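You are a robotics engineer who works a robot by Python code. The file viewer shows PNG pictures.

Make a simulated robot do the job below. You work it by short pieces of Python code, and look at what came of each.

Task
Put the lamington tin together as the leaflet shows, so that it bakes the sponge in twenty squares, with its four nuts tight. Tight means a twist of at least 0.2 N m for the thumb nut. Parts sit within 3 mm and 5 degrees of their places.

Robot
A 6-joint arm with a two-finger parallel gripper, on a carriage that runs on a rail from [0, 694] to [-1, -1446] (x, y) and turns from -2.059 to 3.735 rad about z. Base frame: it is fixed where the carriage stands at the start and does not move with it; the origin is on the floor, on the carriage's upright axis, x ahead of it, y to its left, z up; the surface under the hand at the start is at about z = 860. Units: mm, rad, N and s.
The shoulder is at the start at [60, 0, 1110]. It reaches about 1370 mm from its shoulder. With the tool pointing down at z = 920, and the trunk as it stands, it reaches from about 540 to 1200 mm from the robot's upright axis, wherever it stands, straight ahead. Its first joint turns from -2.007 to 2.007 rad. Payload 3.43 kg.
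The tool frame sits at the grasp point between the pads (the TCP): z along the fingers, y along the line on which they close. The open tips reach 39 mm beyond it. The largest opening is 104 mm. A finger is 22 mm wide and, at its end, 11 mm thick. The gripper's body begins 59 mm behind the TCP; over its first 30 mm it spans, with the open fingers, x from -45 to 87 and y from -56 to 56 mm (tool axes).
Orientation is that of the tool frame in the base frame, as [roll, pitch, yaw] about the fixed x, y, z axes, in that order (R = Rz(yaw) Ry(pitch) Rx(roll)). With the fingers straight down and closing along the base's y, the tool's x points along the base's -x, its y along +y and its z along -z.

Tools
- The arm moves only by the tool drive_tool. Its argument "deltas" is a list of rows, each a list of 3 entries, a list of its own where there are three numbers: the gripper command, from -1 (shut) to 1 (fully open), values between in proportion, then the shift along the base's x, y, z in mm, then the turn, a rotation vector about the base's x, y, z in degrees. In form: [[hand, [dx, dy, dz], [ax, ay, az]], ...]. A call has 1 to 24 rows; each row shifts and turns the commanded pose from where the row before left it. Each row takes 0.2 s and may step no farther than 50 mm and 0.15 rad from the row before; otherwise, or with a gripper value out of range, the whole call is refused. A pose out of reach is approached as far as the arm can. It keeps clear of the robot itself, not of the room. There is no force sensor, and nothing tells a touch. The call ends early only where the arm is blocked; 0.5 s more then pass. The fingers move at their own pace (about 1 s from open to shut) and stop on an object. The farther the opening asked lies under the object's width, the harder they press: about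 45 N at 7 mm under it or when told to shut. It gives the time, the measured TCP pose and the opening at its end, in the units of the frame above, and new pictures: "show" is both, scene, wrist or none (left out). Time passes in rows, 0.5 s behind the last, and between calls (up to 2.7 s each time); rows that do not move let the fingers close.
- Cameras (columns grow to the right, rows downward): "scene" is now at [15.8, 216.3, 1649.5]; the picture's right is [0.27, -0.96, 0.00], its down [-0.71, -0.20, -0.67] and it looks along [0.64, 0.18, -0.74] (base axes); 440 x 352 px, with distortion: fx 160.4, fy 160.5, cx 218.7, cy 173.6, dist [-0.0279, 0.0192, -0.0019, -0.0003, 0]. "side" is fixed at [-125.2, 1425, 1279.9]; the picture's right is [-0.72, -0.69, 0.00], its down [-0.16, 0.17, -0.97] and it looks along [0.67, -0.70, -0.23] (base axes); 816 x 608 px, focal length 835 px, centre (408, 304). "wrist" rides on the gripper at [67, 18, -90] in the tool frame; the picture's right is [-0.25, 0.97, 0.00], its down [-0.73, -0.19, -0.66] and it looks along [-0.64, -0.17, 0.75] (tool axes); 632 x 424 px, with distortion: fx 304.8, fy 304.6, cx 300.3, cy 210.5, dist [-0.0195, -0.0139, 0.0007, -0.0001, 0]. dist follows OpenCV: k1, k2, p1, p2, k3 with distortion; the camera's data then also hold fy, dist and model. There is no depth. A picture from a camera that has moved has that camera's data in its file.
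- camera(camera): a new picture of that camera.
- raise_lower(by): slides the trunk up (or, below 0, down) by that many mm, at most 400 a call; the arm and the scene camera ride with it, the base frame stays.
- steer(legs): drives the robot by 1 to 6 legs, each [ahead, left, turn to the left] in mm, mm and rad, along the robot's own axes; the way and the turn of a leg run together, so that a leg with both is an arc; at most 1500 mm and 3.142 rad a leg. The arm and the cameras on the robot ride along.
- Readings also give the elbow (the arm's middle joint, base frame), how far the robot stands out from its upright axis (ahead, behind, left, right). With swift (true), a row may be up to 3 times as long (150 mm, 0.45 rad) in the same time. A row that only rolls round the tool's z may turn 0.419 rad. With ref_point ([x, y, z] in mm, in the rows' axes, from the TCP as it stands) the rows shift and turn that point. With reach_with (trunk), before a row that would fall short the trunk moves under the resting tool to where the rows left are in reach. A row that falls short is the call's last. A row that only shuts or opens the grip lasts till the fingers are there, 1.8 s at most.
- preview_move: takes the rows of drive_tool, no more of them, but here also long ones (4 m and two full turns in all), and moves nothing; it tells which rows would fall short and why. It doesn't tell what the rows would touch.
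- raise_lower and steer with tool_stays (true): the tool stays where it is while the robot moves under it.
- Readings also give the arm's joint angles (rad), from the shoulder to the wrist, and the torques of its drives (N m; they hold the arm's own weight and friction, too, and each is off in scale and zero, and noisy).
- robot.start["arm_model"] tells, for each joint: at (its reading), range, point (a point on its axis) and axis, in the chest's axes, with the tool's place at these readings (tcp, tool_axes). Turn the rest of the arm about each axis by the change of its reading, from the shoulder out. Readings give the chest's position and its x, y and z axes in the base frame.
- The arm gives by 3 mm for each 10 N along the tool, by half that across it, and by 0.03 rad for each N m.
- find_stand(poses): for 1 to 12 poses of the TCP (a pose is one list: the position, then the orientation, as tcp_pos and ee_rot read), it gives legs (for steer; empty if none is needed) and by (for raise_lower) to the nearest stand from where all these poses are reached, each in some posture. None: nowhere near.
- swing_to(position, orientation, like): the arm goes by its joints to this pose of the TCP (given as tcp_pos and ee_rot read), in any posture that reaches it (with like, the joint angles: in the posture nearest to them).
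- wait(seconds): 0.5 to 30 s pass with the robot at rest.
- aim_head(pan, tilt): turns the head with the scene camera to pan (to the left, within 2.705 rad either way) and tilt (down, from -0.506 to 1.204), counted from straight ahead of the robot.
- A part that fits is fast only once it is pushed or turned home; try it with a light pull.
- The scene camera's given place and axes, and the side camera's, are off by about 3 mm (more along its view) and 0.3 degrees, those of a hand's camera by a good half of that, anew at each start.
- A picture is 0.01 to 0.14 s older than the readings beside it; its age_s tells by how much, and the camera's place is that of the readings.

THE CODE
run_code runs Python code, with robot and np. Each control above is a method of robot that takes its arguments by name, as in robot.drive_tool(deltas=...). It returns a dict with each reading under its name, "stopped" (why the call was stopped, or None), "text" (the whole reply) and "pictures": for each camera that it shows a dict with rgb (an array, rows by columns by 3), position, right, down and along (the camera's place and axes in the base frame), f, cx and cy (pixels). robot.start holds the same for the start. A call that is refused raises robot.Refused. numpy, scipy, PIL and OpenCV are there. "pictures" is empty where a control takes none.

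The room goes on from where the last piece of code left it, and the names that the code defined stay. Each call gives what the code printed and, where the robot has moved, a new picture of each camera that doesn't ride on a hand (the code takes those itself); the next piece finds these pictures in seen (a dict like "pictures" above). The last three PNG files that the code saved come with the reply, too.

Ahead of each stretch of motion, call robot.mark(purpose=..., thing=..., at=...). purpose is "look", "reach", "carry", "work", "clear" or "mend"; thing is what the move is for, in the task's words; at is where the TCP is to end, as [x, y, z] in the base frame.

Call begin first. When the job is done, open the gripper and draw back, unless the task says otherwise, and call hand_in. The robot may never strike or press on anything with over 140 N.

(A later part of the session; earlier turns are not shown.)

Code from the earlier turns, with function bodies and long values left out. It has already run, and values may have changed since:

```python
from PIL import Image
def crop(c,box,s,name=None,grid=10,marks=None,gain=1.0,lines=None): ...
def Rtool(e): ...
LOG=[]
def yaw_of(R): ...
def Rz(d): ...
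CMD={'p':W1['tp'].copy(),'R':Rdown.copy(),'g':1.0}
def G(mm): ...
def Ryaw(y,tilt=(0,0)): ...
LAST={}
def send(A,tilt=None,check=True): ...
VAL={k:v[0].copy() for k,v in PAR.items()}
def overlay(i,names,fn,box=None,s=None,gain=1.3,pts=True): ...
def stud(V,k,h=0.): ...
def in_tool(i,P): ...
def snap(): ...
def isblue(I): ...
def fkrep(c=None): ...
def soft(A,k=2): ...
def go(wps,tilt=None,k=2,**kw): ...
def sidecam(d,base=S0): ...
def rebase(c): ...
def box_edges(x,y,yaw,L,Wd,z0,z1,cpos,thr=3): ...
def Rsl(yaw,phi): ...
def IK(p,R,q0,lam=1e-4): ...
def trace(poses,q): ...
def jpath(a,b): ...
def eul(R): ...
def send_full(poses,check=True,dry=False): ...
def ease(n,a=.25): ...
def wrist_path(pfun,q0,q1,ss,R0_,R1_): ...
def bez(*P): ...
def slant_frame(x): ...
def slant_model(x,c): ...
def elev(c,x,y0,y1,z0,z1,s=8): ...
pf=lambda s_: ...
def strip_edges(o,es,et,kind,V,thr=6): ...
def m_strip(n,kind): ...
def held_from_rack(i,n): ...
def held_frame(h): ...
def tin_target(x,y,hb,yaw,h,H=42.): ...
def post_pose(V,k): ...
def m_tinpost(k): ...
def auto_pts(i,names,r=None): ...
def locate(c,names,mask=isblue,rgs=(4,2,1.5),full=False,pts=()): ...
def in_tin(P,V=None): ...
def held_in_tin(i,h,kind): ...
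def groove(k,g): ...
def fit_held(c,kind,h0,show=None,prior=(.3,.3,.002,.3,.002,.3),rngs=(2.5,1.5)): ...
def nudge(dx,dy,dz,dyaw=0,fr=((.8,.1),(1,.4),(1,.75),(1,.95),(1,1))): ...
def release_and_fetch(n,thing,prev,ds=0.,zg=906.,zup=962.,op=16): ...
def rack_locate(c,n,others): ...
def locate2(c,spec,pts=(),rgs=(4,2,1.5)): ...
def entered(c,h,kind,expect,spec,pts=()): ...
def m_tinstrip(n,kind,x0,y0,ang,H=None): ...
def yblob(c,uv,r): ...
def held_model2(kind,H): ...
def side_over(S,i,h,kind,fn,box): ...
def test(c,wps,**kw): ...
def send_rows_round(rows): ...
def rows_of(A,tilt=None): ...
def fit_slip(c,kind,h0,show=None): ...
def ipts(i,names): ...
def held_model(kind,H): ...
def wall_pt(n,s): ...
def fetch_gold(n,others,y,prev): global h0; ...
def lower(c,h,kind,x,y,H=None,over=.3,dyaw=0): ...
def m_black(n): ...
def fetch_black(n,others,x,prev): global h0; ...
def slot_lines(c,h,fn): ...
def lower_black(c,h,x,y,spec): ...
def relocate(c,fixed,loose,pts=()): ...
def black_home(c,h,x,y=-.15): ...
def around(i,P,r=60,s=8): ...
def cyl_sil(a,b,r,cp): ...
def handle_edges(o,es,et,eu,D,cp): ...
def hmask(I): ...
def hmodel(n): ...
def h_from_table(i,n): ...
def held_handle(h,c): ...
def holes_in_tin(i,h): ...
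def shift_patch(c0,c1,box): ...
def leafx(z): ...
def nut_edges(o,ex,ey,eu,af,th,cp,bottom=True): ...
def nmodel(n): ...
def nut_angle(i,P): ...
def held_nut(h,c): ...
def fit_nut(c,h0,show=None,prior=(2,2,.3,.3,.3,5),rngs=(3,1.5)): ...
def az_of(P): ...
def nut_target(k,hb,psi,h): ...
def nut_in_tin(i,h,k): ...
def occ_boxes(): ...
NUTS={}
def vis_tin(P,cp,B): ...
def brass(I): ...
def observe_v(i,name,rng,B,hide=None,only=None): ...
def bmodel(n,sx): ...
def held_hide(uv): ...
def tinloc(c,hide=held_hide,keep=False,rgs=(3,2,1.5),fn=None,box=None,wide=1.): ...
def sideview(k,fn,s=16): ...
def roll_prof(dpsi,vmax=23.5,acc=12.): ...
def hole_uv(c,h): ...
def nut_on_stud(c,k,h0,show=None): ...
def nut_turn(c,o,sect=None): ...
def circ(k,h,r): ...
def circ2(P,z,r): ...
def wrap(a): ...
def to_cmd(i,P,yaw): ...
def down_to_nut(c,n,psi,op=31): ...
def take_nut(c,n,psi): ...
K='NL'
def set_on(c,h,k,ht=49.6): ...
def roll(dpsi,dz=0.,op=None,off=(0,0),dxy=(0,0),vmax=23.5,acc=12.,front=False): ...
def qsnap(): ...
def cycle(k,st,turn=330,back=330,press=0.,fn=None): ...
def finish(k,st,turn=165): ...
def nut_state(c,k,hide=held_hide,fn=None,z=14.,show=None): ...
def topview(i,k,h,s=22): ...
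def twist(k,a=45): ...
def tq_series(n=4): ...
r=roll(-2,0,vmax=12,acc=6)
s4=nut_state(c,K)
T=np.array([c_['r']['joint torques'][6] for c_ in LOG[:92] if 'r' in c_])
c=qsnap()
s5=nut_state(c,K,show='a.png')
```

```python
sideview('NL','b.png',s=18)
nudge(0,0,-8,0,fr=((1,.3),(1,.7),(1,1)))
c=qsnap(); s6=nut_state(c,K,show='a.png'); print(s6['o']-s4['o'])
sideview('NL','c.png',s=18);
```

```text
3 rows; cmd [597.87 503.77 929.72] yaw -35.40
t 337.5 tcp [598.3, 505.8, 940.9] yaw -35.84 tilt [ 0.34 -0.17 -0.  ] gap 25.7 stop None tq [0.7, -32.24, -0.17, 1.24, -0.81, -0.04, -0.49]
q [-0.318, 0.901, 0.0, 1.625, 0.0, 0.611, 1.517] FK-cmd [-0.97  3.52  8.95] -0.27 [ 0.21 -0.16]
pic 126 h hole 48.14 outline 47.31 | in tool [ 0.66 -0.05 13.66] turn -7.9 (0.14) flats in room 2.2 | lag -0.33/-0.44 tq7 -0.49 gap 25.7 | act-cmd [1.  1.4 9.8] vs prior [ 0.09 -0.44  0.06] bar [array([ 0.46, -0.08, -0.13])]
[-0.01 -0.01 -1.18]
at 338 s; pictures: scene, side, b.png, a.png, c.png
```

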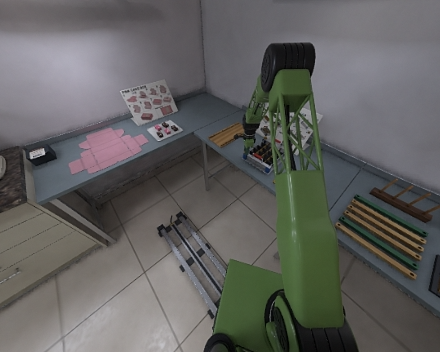

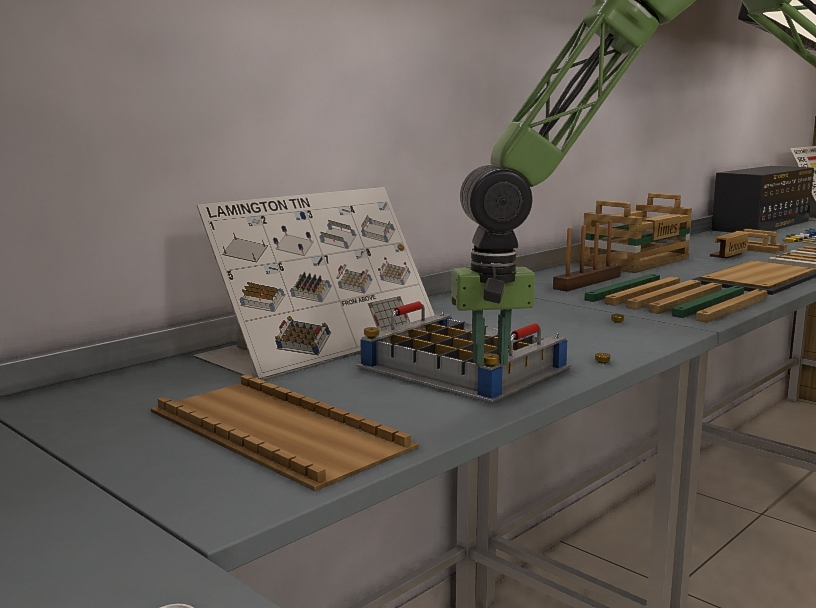

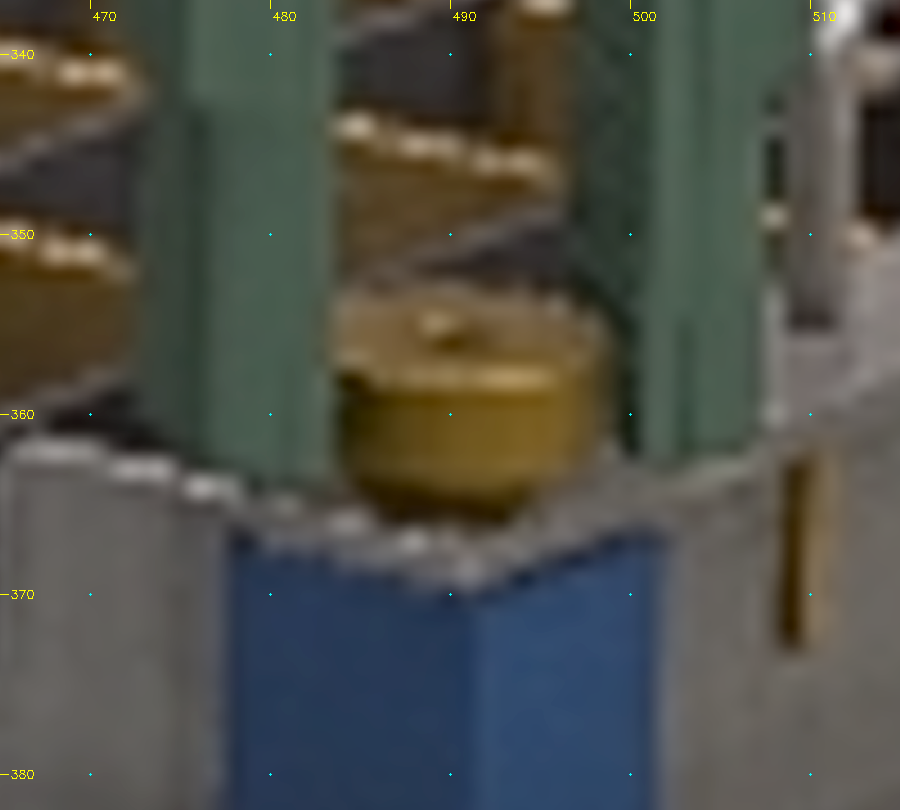

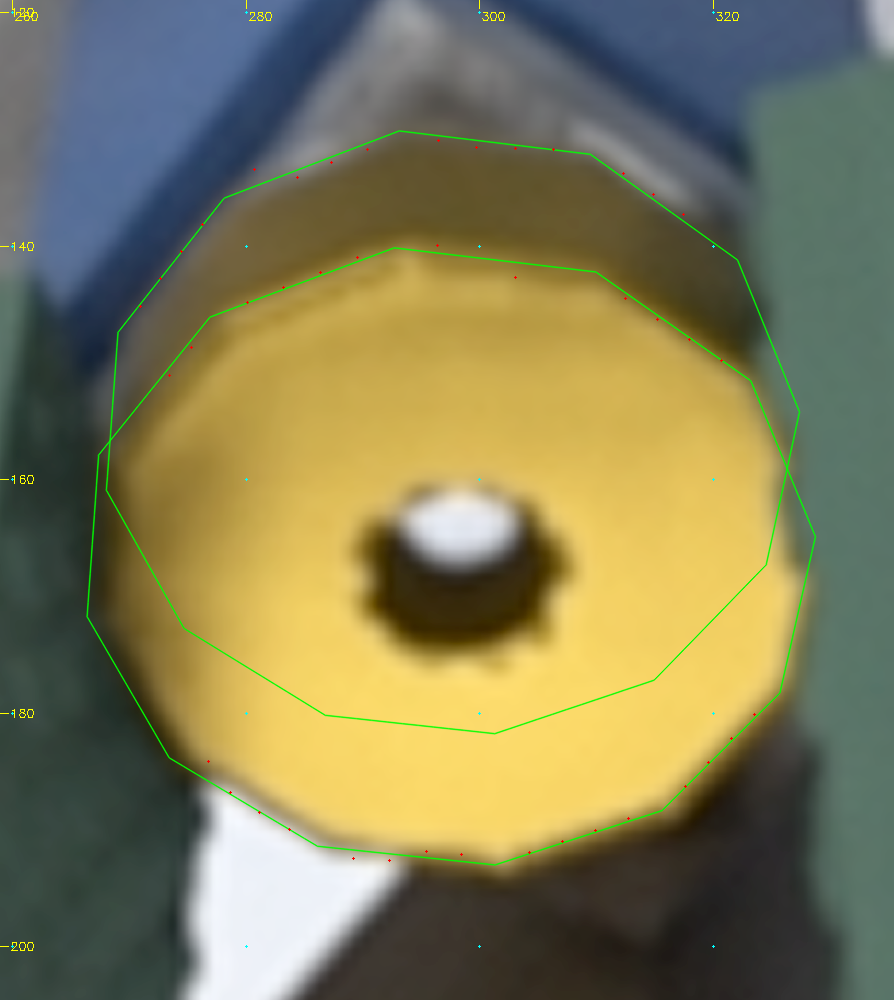

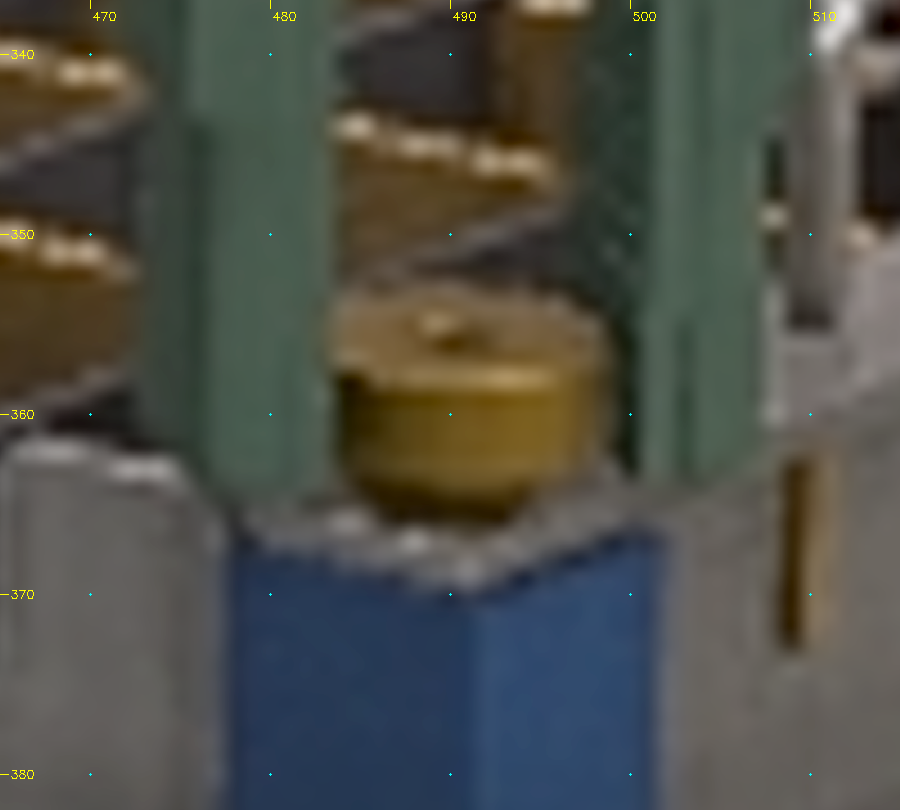

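```python
NUTS['NL']=(49.5,59.)
robot.mark(purpose='clear',thing='thumb nut',at=[CMD['p'][0],CMD['p'][1],998])
a=np.r_[CMD['p'],CMD['yaw'],CMD['g']]
send([a+[0,0,8,0,0],a+[0,0,14.2,0,0],np.r_[a[:2],a[2]+14.2,a[3],G(33)]])
OFFN=np.array([.9,1.5,-4.])
N=VAL['n2']; psi=VAL['n2a'][0]+60
robot.mark(purpose='reach',thing='thumb nut',at=[N[0],N[1],888])
P=np.array([N[0],N[1],0])-OFFN
go([(CMD['p'][0],CMD['p'][1],1003,CMD['yaw']+8,34,25),(P[0]+3,P[1]+60,1000,psi-28,34),(P[0],P[1],950,psi-6,34),(P[0],P[1],914,psi,34,20)],rad=[22,40,16])
Wa=snap(); locate2(Wa,['Nn2'],['n2']); print(in_tool(Wa['id'],[N[0],N[1],VAL['nd'][2]]))
overlay(Wa['id'],['Nn2','plate','pNR','wN','bN'],'a.png')
s_=robot.camera(camera='side')['pictures']['side']; Image.fromarray(crop(s_,(340,240,640,410),5,None,20,gain=1.3)).save('b.png')
```

```text
3 rows; cmd [597.87 503.77 943.92] yaw -35.40
t 339.2 tcp [597.6, 506.2, 939.7] yaw -35.50 tilt [-0.07  0.05  0.  ] gap 33.5 stop None tq [0.15, -52.05, -1.18, -13.24, -0.5, -0.29, -0.22]
21 rows; cmd [575.07 230.25 914.  ] yaw 88.80
t 343.5 tcp [574.6, 232.6, 910.2] yaw 88.56 tilt [ 0.11 -0.04 -0.  ] gap 33.5 stop None tq [-0.99, -45.62, -2.51, -5.12, -0.58, -0.37, -0.32]
q [-0.082, 0.785, 0.0, 2.143, 0.009, 0.211, -0.897] FK-cmd [-0.46  1.85 -2.98] -0.19 [ 0.17 -0.05]
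pic 127 tool by cam [573.41 231.51 910.47] yaw 88.66 tilt [ 0.22 -0.03 -0.  ]
{'Nn2': (56, 0.21), 'n2': (2, 0.16)} sd [0.06 0.11 0.22 0.06 0.06 0.06]
actual-cmd [ 0.2   0.81 -3.66 -0.19  0.18 -0.05]
[-0.59 -0.65 37.94]
at 344 s; pictures: scene, side, a.png, b.png
```

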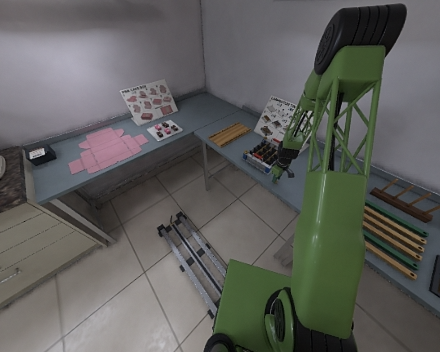

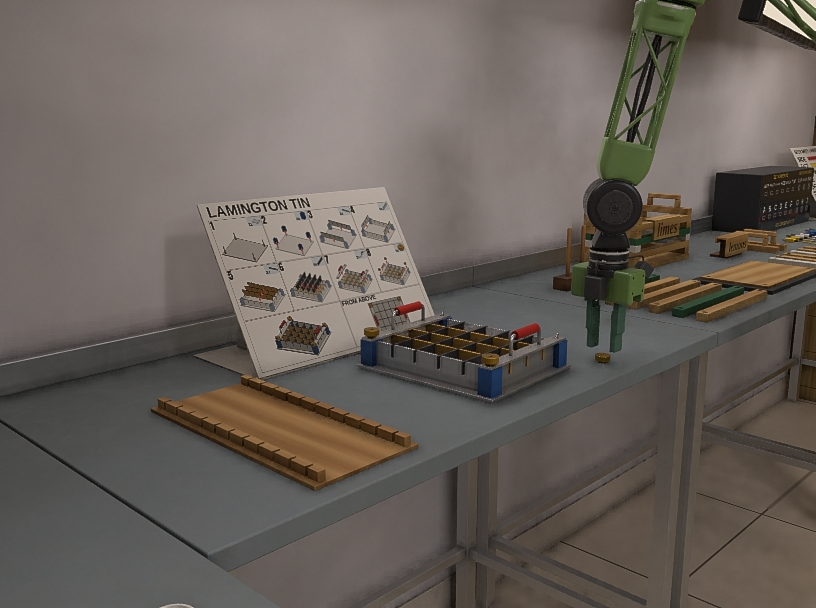

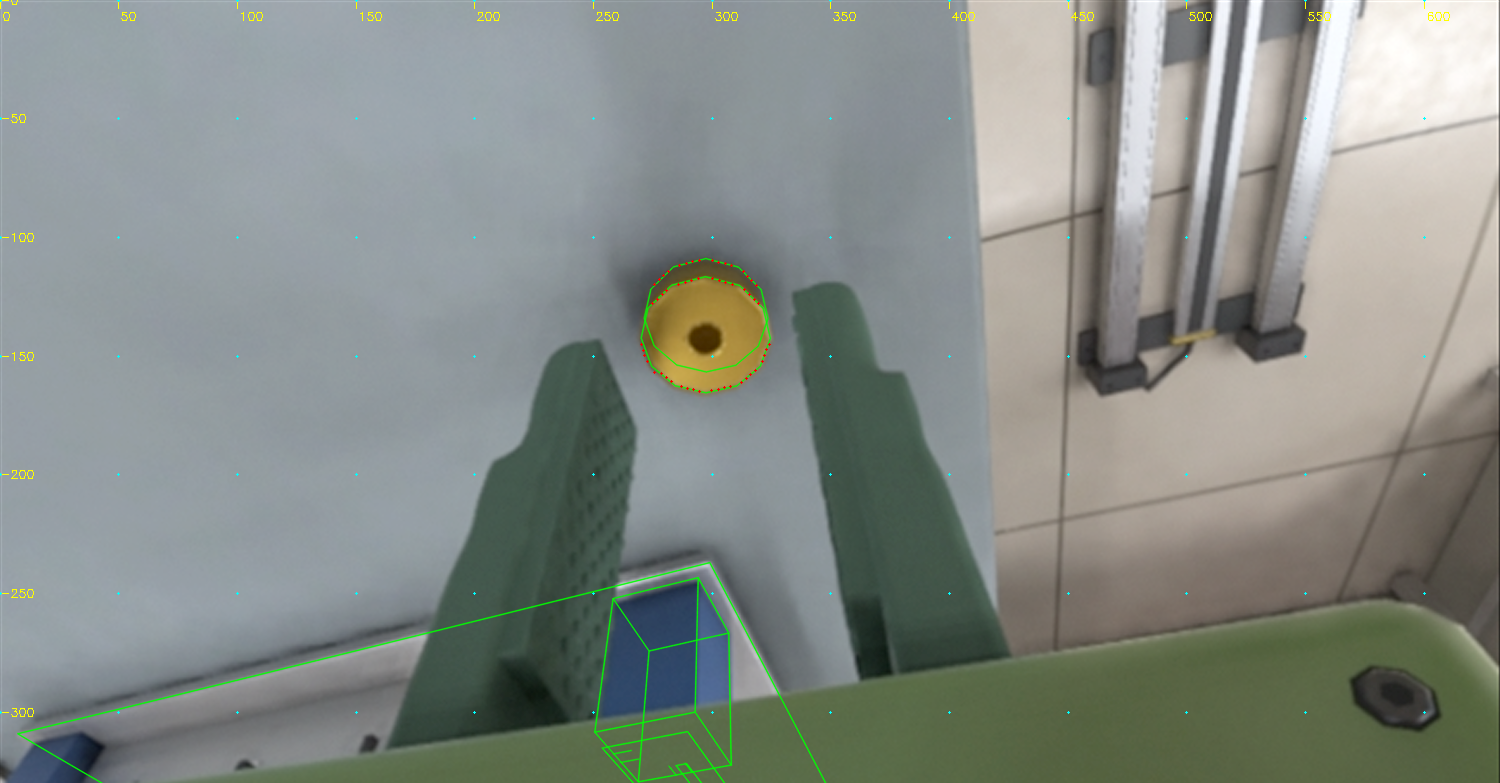

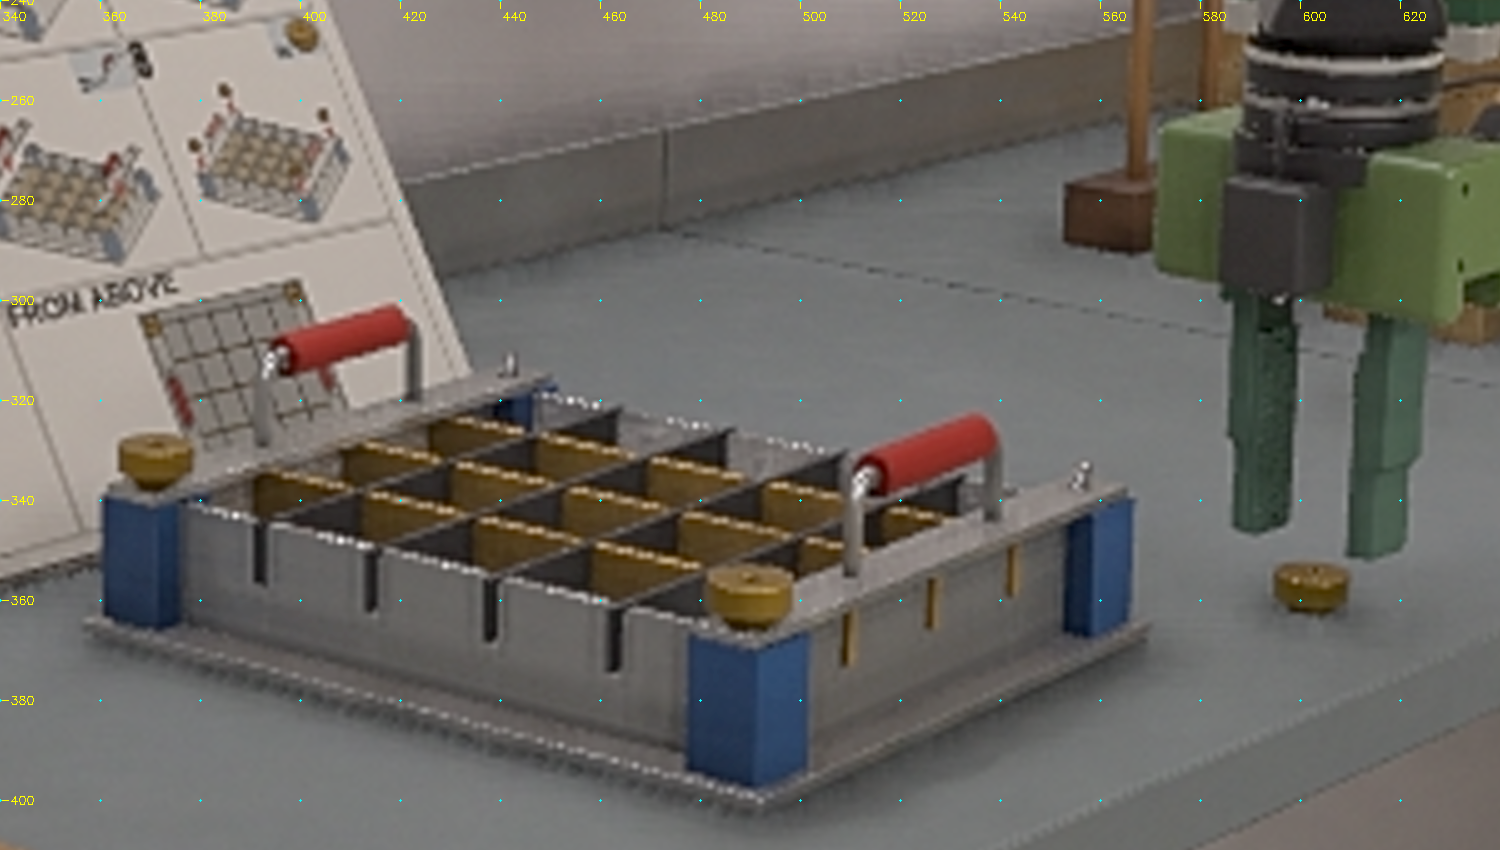

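```python
def roll(dpsi,dz=0.,op=None,off=(0,0),dxy=(0,0),vmax=23.5,acc=12.,front=False):
    fr=roll_prof(dpsi,vmax,acc); p0=CMD['p'].copy(); y0=CMD['yaw']; g=float(np.clip(CMD['g'] if op is None else G(op),-1,1)); o=np.r_[off,0]
    rows=[]; p=p0.copy(); y=y0
    if op is not None and abs(g-CMD['g'])>1e-3: rows.append([round(g,4),[0.,0.,0.],[0.,0.,0.]])
    for j,f in enumerate(fr):
        yy=y0+round(dpsi*f,1); fz=min(1,(j+1)/3) if front else f
        pp=p0+np.round(Ryaw(y0)@o-Ryaw(yy)@o+np.r_[np.array(dxy)*f,dz*fz],1)
        rows.append([round(g,4),[round(float(x),1) for x in pp-p],[0.,0.,round(float(yy-y),1)]]); p=pp; y=yy
    t=robot.preview_move(deltas=rows)['text']
    if 'every row' not in t: raise RuntimeError(t)
    r=robot.drive_tool(deltas=rows); LAST['r']=r
    if r['stopped']: print('STOPPED',r['text']); raise RuntimeError('stopped')
    CMD.update(p=p,R=Rz(y-y0)@CMD['R'],yaw=y,g=g); print('t %.1f roll %.0f -> yaw %.1f'%(r['t'],dpsi,y),r['joint torques'])
    return r
Wg,hN,off=take_nut(Wa,'n2',psi)
K='NR'; psi2=az_of(stud(VAL,K))+105.5; q=nut_target(K,61,psi2,hN)-off*[.7,.7,1]; print(psi2,q)
robot.mark(purpose='carry',thing='thumb nut',at=list(stud(VAL,K,78)))
go([(CMD['p'][0]+3,CMD['p'][1]+8,976,CMD['yaw']+18,None,25),(q[0],q[1],976,psi2-2,None,30),(q[0],q[1],q[2],psi2,None,12)],rad=[35,12])
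Wh=snap(); tinloc(Wh,fn='b.png'); print(tinloc.parts)
h2=fit_nut(Wh,hN,prior=(2,2,.01,.05,.05,3),show='c.png'); print(hole_uv(Wg,hN),hole_uv(Wh,hN)); print(nut_in_tin(Wh['id'],hN,K),nut_in_tin(Wh['id'],h2,K))
```

```text
5 rows; cmd [576.07 230.93 891.36] yaw 88.99
t 344.7 tcp [576.0, 232.5, 887.0] yaw 89.13 tilt [0.06 0.03 0.  ] gap 31.6 stop None tq [-1.63, -44.48, -1.46, -4.42, -0.4, -0.3, -0.31]
q [-0.082, 0.822, 0.0, 2.142, 0.01, 0.18, -0.909] FK-cmd [-1.85  0.84 -4.77] 0.25 [-0.    0.17]
pic 128 tool by cam [576.98 229.61 886.4 ] yaw 89.13 tilt [0.18 0.02 0.  ]
{'Nn2': (56, 0.22), 'n2': (2, 0.31)} sd [0.05 0.1  0.18 0.06 0.06 0.06]
actual-cmd [ 0.95  0.54 -4.28  0.14  0.13  0.01]
before closing [-0.22  1.05 14.68]
1 rows; cmd [576.07 230.93 891.36] yaw 88.99
t 345.5 tcp [576.0, 232.6, 886.8] yaw 89.13 tilt [ 0.06 -0.03  0.  ] gap 23.9 stop None tq [-0.86, -45.35, -1.29, -5.25, -0.52, -0.52, -0.34]
pic 129 tool by cam [576.99 229.71 886.31] yaw 89.14 tilt [ 0.18  0.01 -0.  ]
fit [-0.32  0.48 14.38 -0.01  0.    8.76] n 48 med res 0.27
146.7642588133595 [611.05 318.   958.25]
16 rows; cmd [611.05 318.   958.25] yaw 146.76
t 348.9 tcp [612.6, 318.8, 954.7] yaw 146.65 tilt [-0.08  0.05  0.  ] gap 23.9 stop None tq [-0.95, -47.16, 0.0, -9.49, -0.51, -0.35, -0.34]
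q [-0.145, 0.777, 0.0, 1.943, 0.0, 0.424, -1.84] FK-cmd [-0.51  0.85 -4.1 ] -0.01 [-0.09  0.1 ]
pic 130 tool by cam [612.25 317.9  954.89] yaw 146.64 tilt [ 0.01  0.1  -0.  ]
{'plate': (30, 0.08), 'pNR': (42, 0.11), 'pNL': (6, 0.51), 'wR': (58, 0.21), 'wL': (57, 0.29), 'g1': (82, 0.1), 'g2': (78, 0.1), 'g3': (74, 0.05), 'k3': (126, 0.2), 'k4': (109, 0.32), 'bN': (50, 0.06)} sd [0.14 0.09 0.14 0.04 0.05 0.04]
actual-cmd [ 1.11  0.48 -4.35 -0.12 -0.09  0.12] vs prior [-0.27  0.13 -0.9  -0.06  0.05  0.  ]
{'pNR': array([0.01, 0.24, 0.38]), 'pNL': array([ 0.7 , -0.05, -1.46]), 'wR': array([-0.2 ,  0.11,  0.12]), 'wL': array([-0.47, -1.43, -0.  ]), 'g1': array([-0.15,  0.12,  0.17]), 'g2': array([-0.38,  0.01,  0.15]), 'g3': array([-0.45, -0.03,  0.09]), 'k3': array([0.85, 0.5 , 0.04]), 'k4': array([0.15, 0.  , 0.15]), 'bN': array([ 0.38, -1.23,  0.05])}
fit [-0.18  0.12 14.38 -0.   -0.    8.64] n 46 med res 0.22
[298.3  168.95] [298.41 169.31]
[ 0.39  0.03 60.93] [ 0.71  0.23 60.93]
at 349 s; pictures: scene, side, a.png, b.png, c.png
```

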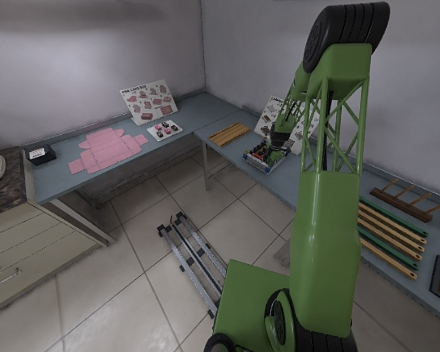

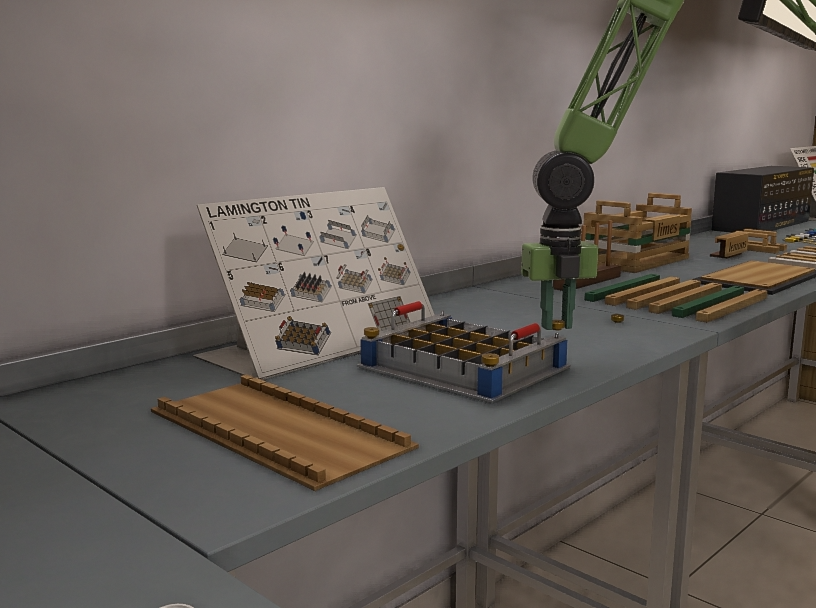

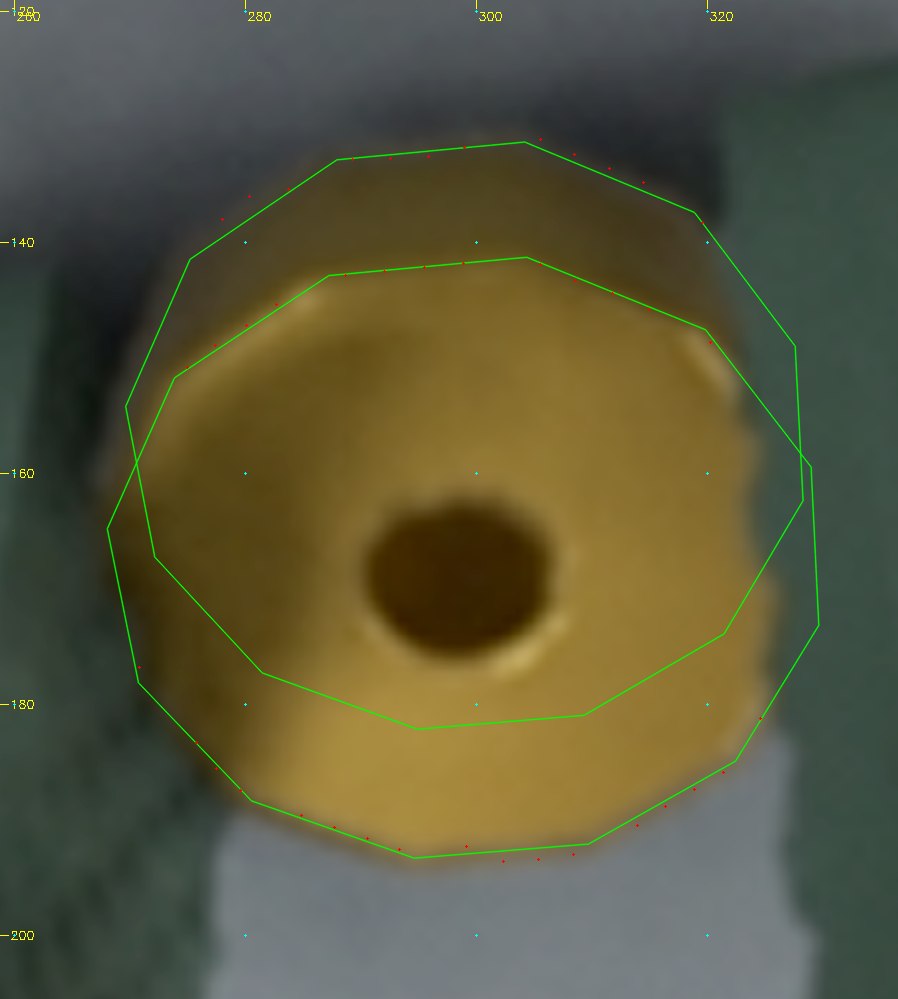

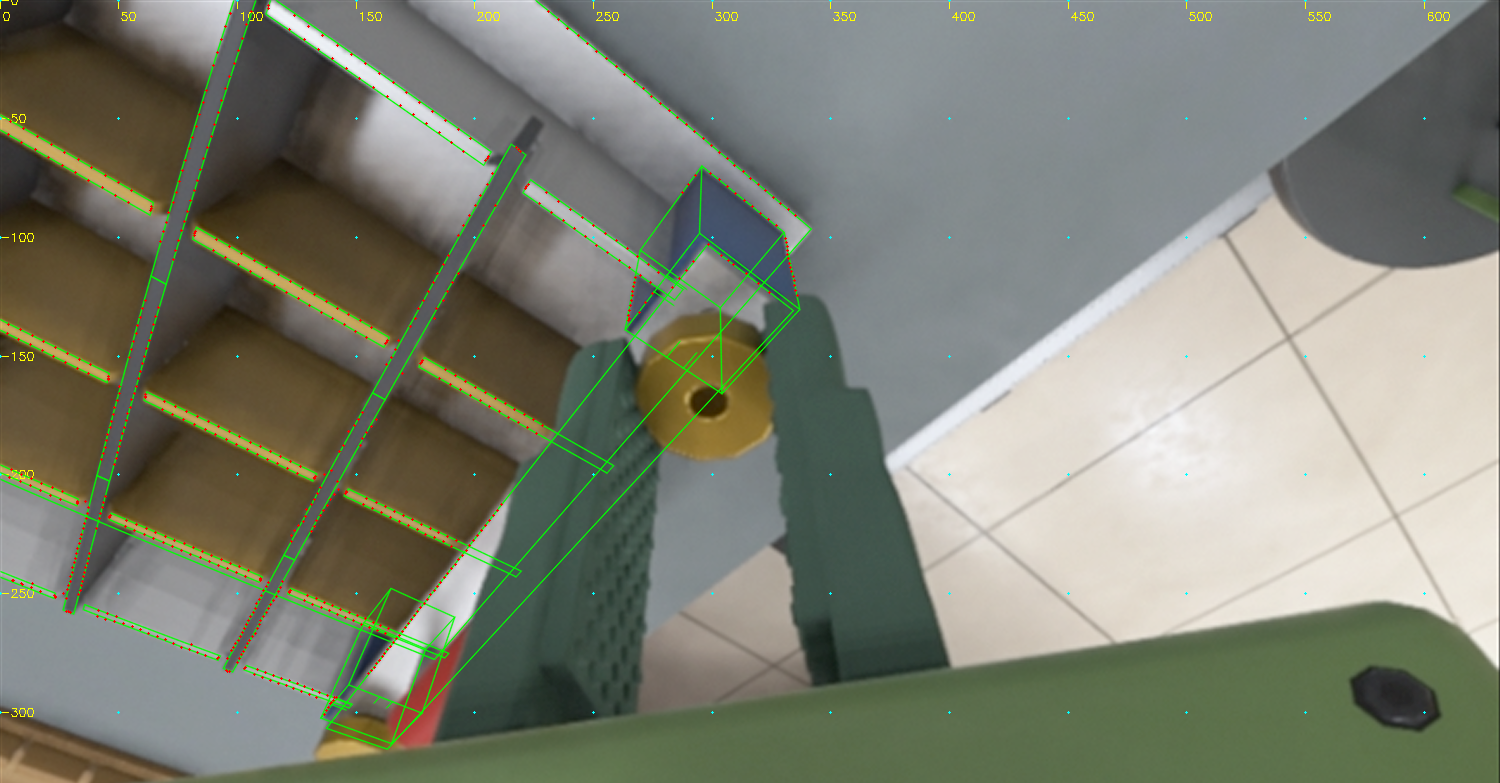

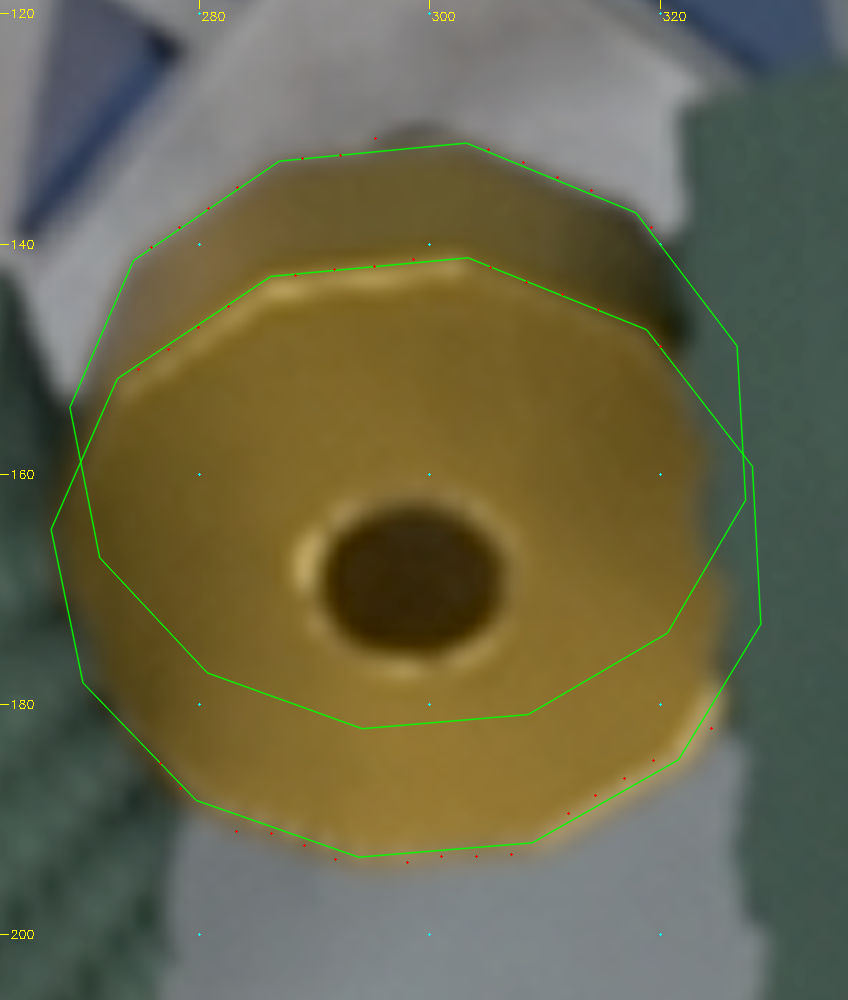

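```python
W1,st=set_on(Wh,(hN+h2)/2,K)
assert 50<st['h']<51.7
robot.mark(purpose='work',thing='thumb nut',at=list(stud(VAL,K,74.4)))
ZN=15.2; HL=[st['h']]
st=cycle(K,st,turn=270,back=330,press=.5,fn='b.png'); HL.append(st['h']); print(np.round(HL,2))
```

```text
7 rows; cmd [610.51 317.84 946.92] yaw 146.76
t 350.4 tcp [611.6, 318.7, 943.7] yaw 146.65 tilt [-0.03  0.02 -0.  ] gap 23.9 stop None tq [-1.13, -44.53, -0.52, -8.49, -0.52, -0.52, -0.21]
q [-0.145, 0.791, 0.0, 1.946, 0.002, 0.405, -1.84] FK-cmd [-0.11  1.12 -3.92] -0.11 [0.02 0.05]
pic 131 tool by cam [610.9  318.71 943.92] yaw 146.61 tilt [ 0.06  0.08 -0.  ]
pic 131 h hole 51.03 outline 50.88 | in tool [-0.1   0.22 13.99] turn 7.2 (0.17) flats in room 19.4 | lag -0.19/-0.11 tq7 -0.21 gap 23.9 | act-cmd [ 1.   0.6 -3.5] vs prior [ 0.3  -0.28 -0.05] bar [array([ 0.35, -1.29, -0.01])]
held [-0.04  0.14 50.49] [298.52 169.38]
t 354.1 roll -270 -> yaw -123.2 [-0.75, -44.31, -0.58, -8.63, -0.39, -0.47, -0.35]
pic 132 h hole 49.93 outline 50.39 | in tool [-0.38  0.26 13.8 ] turn 7.3 (0.15) flats in room 19.3 | lag -0.12/-0.16 tq7 -0.35 gap 23.9 | act-cmd [ 1.   0.4 -2.9] vs prior [-0.37  0.45  0.1 ] bar [array([ 0.62, -0.08, -0.05])]
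t 358.8 roll 330 -> yaw 206.8 [-1.43, -47.46, -1.05, -9.49, -0.67, -0.6, -0.1]
pic 133 h hole 50.04 outline 49.72 | in tool [-0.88  1.03 15.42] turn 8.2 (0.17) flats in room 18.6 | lag 0.01/0.16 tq7 -0.10 gap 32.1 | act-cmd [ 1.1  1.3 -4.3] vs prior [-0.41 -0.26 -0.12] bar [array([ 0.47, -0.08,  0.06])]
[50.88 49.72]
at 359 s; pictures: scene, side, b.png
```

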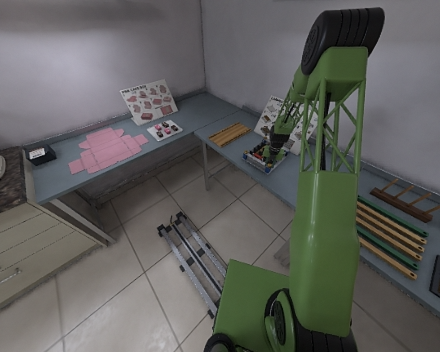

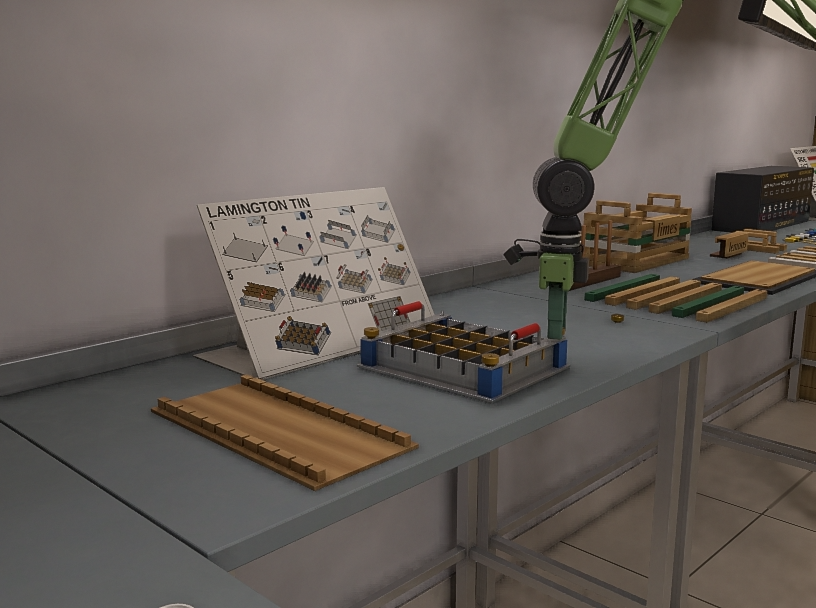

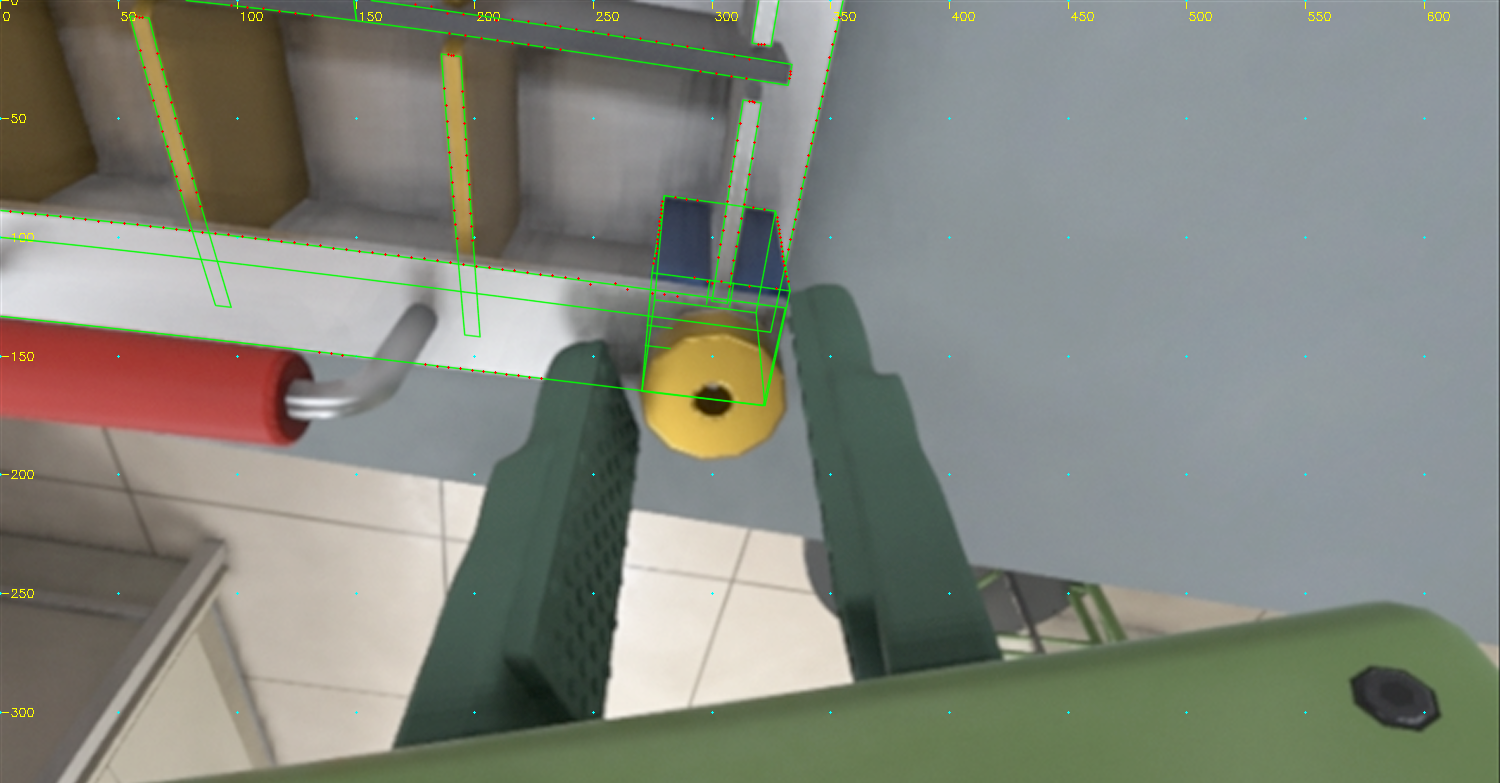

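```python
for j in range(3):
    st=cycle(K,st,fn='b.png'); HL.append(st['h'])
    if not(.55<HL[-2]-HL[-1]<1.3 and np.abs(st['o'][:2]-[0,.3]).max()<1.8): print('check'); break
print(np.round(HL,2))
```

```text
t 363.8 roll -330 -> yaw -123.2 [-3.72, -46.62, -0.7, -8.09, -0.16, -0.31, -0.3]
pic 134 h hole 48.89 outline 49.34 | in tool [-0.49  0.17 14.41] turn 7.9 (0.14) flats in room 18.7 | lag -0.12/-0.21 tq7 -0.30 gap 25.5 | act-cmd [ 1.3  0.2 -4.8] vs prior [ 0.68 -0.44  0.1 ] bar [array([ 0.66, -0.08, -0.06])]
t 368.5 roll 330 -> yaw 206.8 [-1.3, -46.93, -1.41, -8.0, -0.56, -0.49, 0.01]
pic 135 h hole 48.89 outline 48.73 | in tool [-0.26 -0.03 15.24] turn 8.8 (0.18) flats in room 18.0 | lag 0.07/0.11 tq7 0.01 gap 32.4 | act-cmd [ 1.3  0.7 -4.4] vs prior [ 0.97 -0.28 -0.06] bar [array([ 0.48, -0.08,  0.08])]
t 373.4 roll -330 -> yaw -123.2 [-4.83, -46.63, -0.55, -8.69, -0.32, -0.21, -0.58]
pic 136 h hole 47.85 outline 48.41 | in tool [ 0.05  0.12 13.96] turn 8.9 (0.16) flats in room 17.8 | lag -0.06/-0.21 tq7 -0.58 gap 25.5 | act-cmd [ 1.1  0.7 -5.1] vs prior [ 0.94 -0.01  0.22] bar [array([ 0.75, -0.08, -0.04])]
t 378.1 roll 330 -> yaw 206.8 [-1.52, -48.03, -1.31, -8.5, -0.5, -0.67, 0.11]
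pic 137 h hole 48.05 outline 47.89 | in tool [-0.12  1.   15.02] turn 9.4 (0.17) flats in room 17.3 | lag -0.07/0.11 tq7 0.11 gap 32.6 | act-cmd [ 0.9  1.5 -4.5] vs prior [-0.22 -0.41 -0.12] bar [array([ 0.49, -0.08,  0.06])]
t 383.1 roll -330 -> yaw -123.2 [-0.86, -48.2, 0.01, -10.39, -0.41, -0.64, -0.29]
pic 138 h hole 49.37 outline 49.51 | in tool [ 1.15  0.53 12.27] turn 9.0 (0.15) flats in room 17.8 | lag 0.08/-0.10 tq7 -0.29 gap 23.9 | act-cmd [-0.3  0.6 -4.7] vs prior [-0.19 -0.66  0.17] bar [array([ 0.28, -0.08, -0.02])]
t 387.8 roll 330 -> yaw 206.8 [-1.8, -46.37, -1.16, -9.01, -0.46, -0.63, 0.19]
pic 139 h hole 47.10 outline 46.86 | in tool [ 0.23 -0.24 15.1 ] turn 8.7 (0.18) flats in room 18.1 | lag 0.04/0.11 tq7 0.19 gap 31.9 | act-cmd [ 1.1  0.5 -4.7] vs prior [ 1.14 -0.03 -0.03] bar [array([ 0.48, -0.08,  0.08])]
[50.88 49.72 48.73 47.89 46.86]
at 388 s; pictures: scene, side, b.png
```

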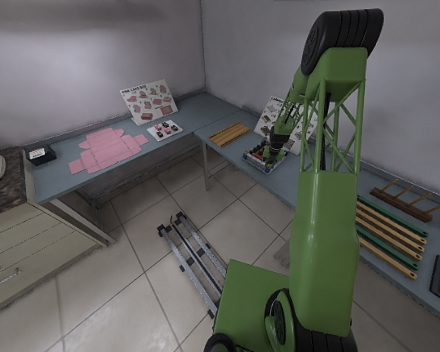

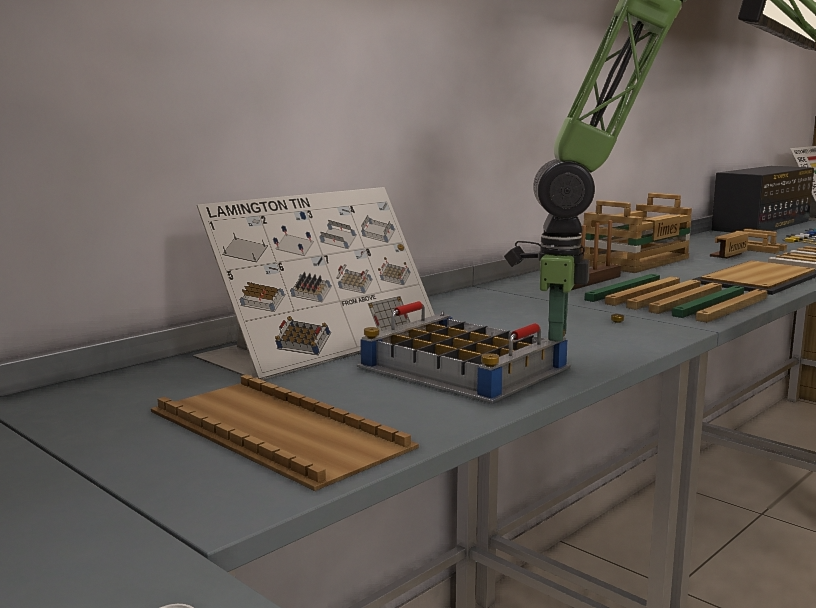

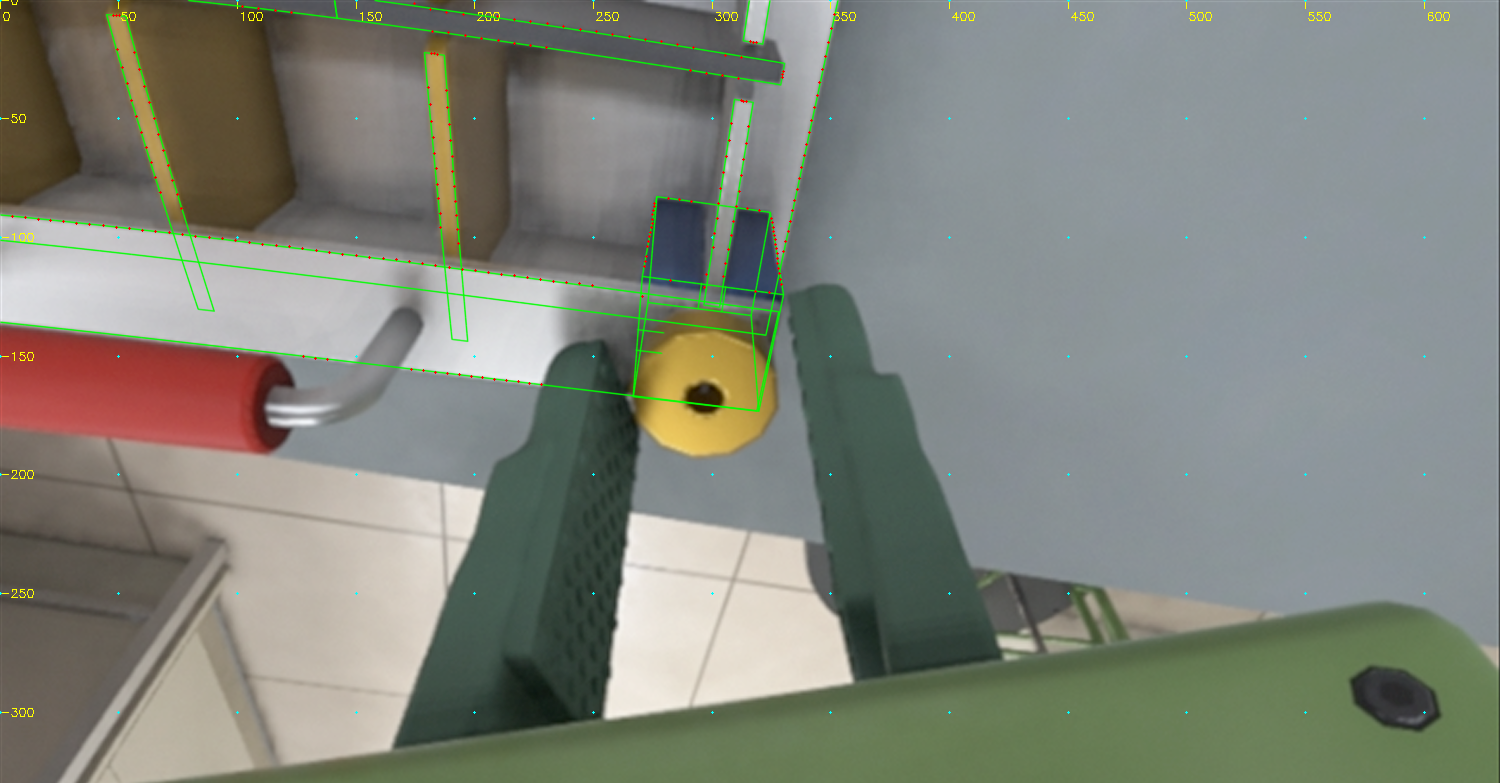

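```python
def finish(k,st,turn=245):
    o=st['o']
    roll(-turn,-.45,op=0,off=(o[0]*.8,0)); ca=qsnap(); sa=nut_state(ca,k,show='a.png')
    roll(-45,0,vmax=12,acc=6); cb=qsnap(); sb=nut_state(cb,k,fn='b.png',show='c.png')
    print('nut turned in the room by %.1f (mod 30) during the last 45 deg'%((sb['w']-sa['w']+15)%30-15))
    return sa,sb
sa,sb=finish(K,st)
```

```text
t 391.7 roll -245 -> yaw -38.2 [0.52, -47.34, -0.63, -5.6, -0.26, 0.08, 0.37]
pic 140 h hole 47.45 outline 45.98 | in tool [-0.24  0.13 14.73] turn -11.2 (0.17) flats in room 4.5 | lag 1.52/1.36 tq7 0.37 gap 24.7 | act-cmd [ 0.7  1.3 -5.5] vs prior [ 1.13 -0.58  0.13] bar [array([1.2 , 0.45, 0.25]), array([ 0.7 , -0.08, -0.07])]
t 393.6 roll -45 -> yaw -83.2 [-1.11, -50.88, -0.42, -10.35, -0.35, -0.34, 0.51]
pic 141 h hole 45.81 outline 45.35 | in tool [ 0.06  0.   15.36] turn 2.8 (0.15) flats in room 4.8 | lag 0.82/0.81 tq7 0.51 gap 24.7 | act-cmd [ 0.7  1.1 -5.5] vs prior [-0.69  0.57  0.01] bar [array([ 0.57, -0.08, -0.  ])]
nut turned in the room by 0.3 (mod 30) during the last 45 deg
at 394 s; pictures: scene, side, a.png, b.png, c.png
```

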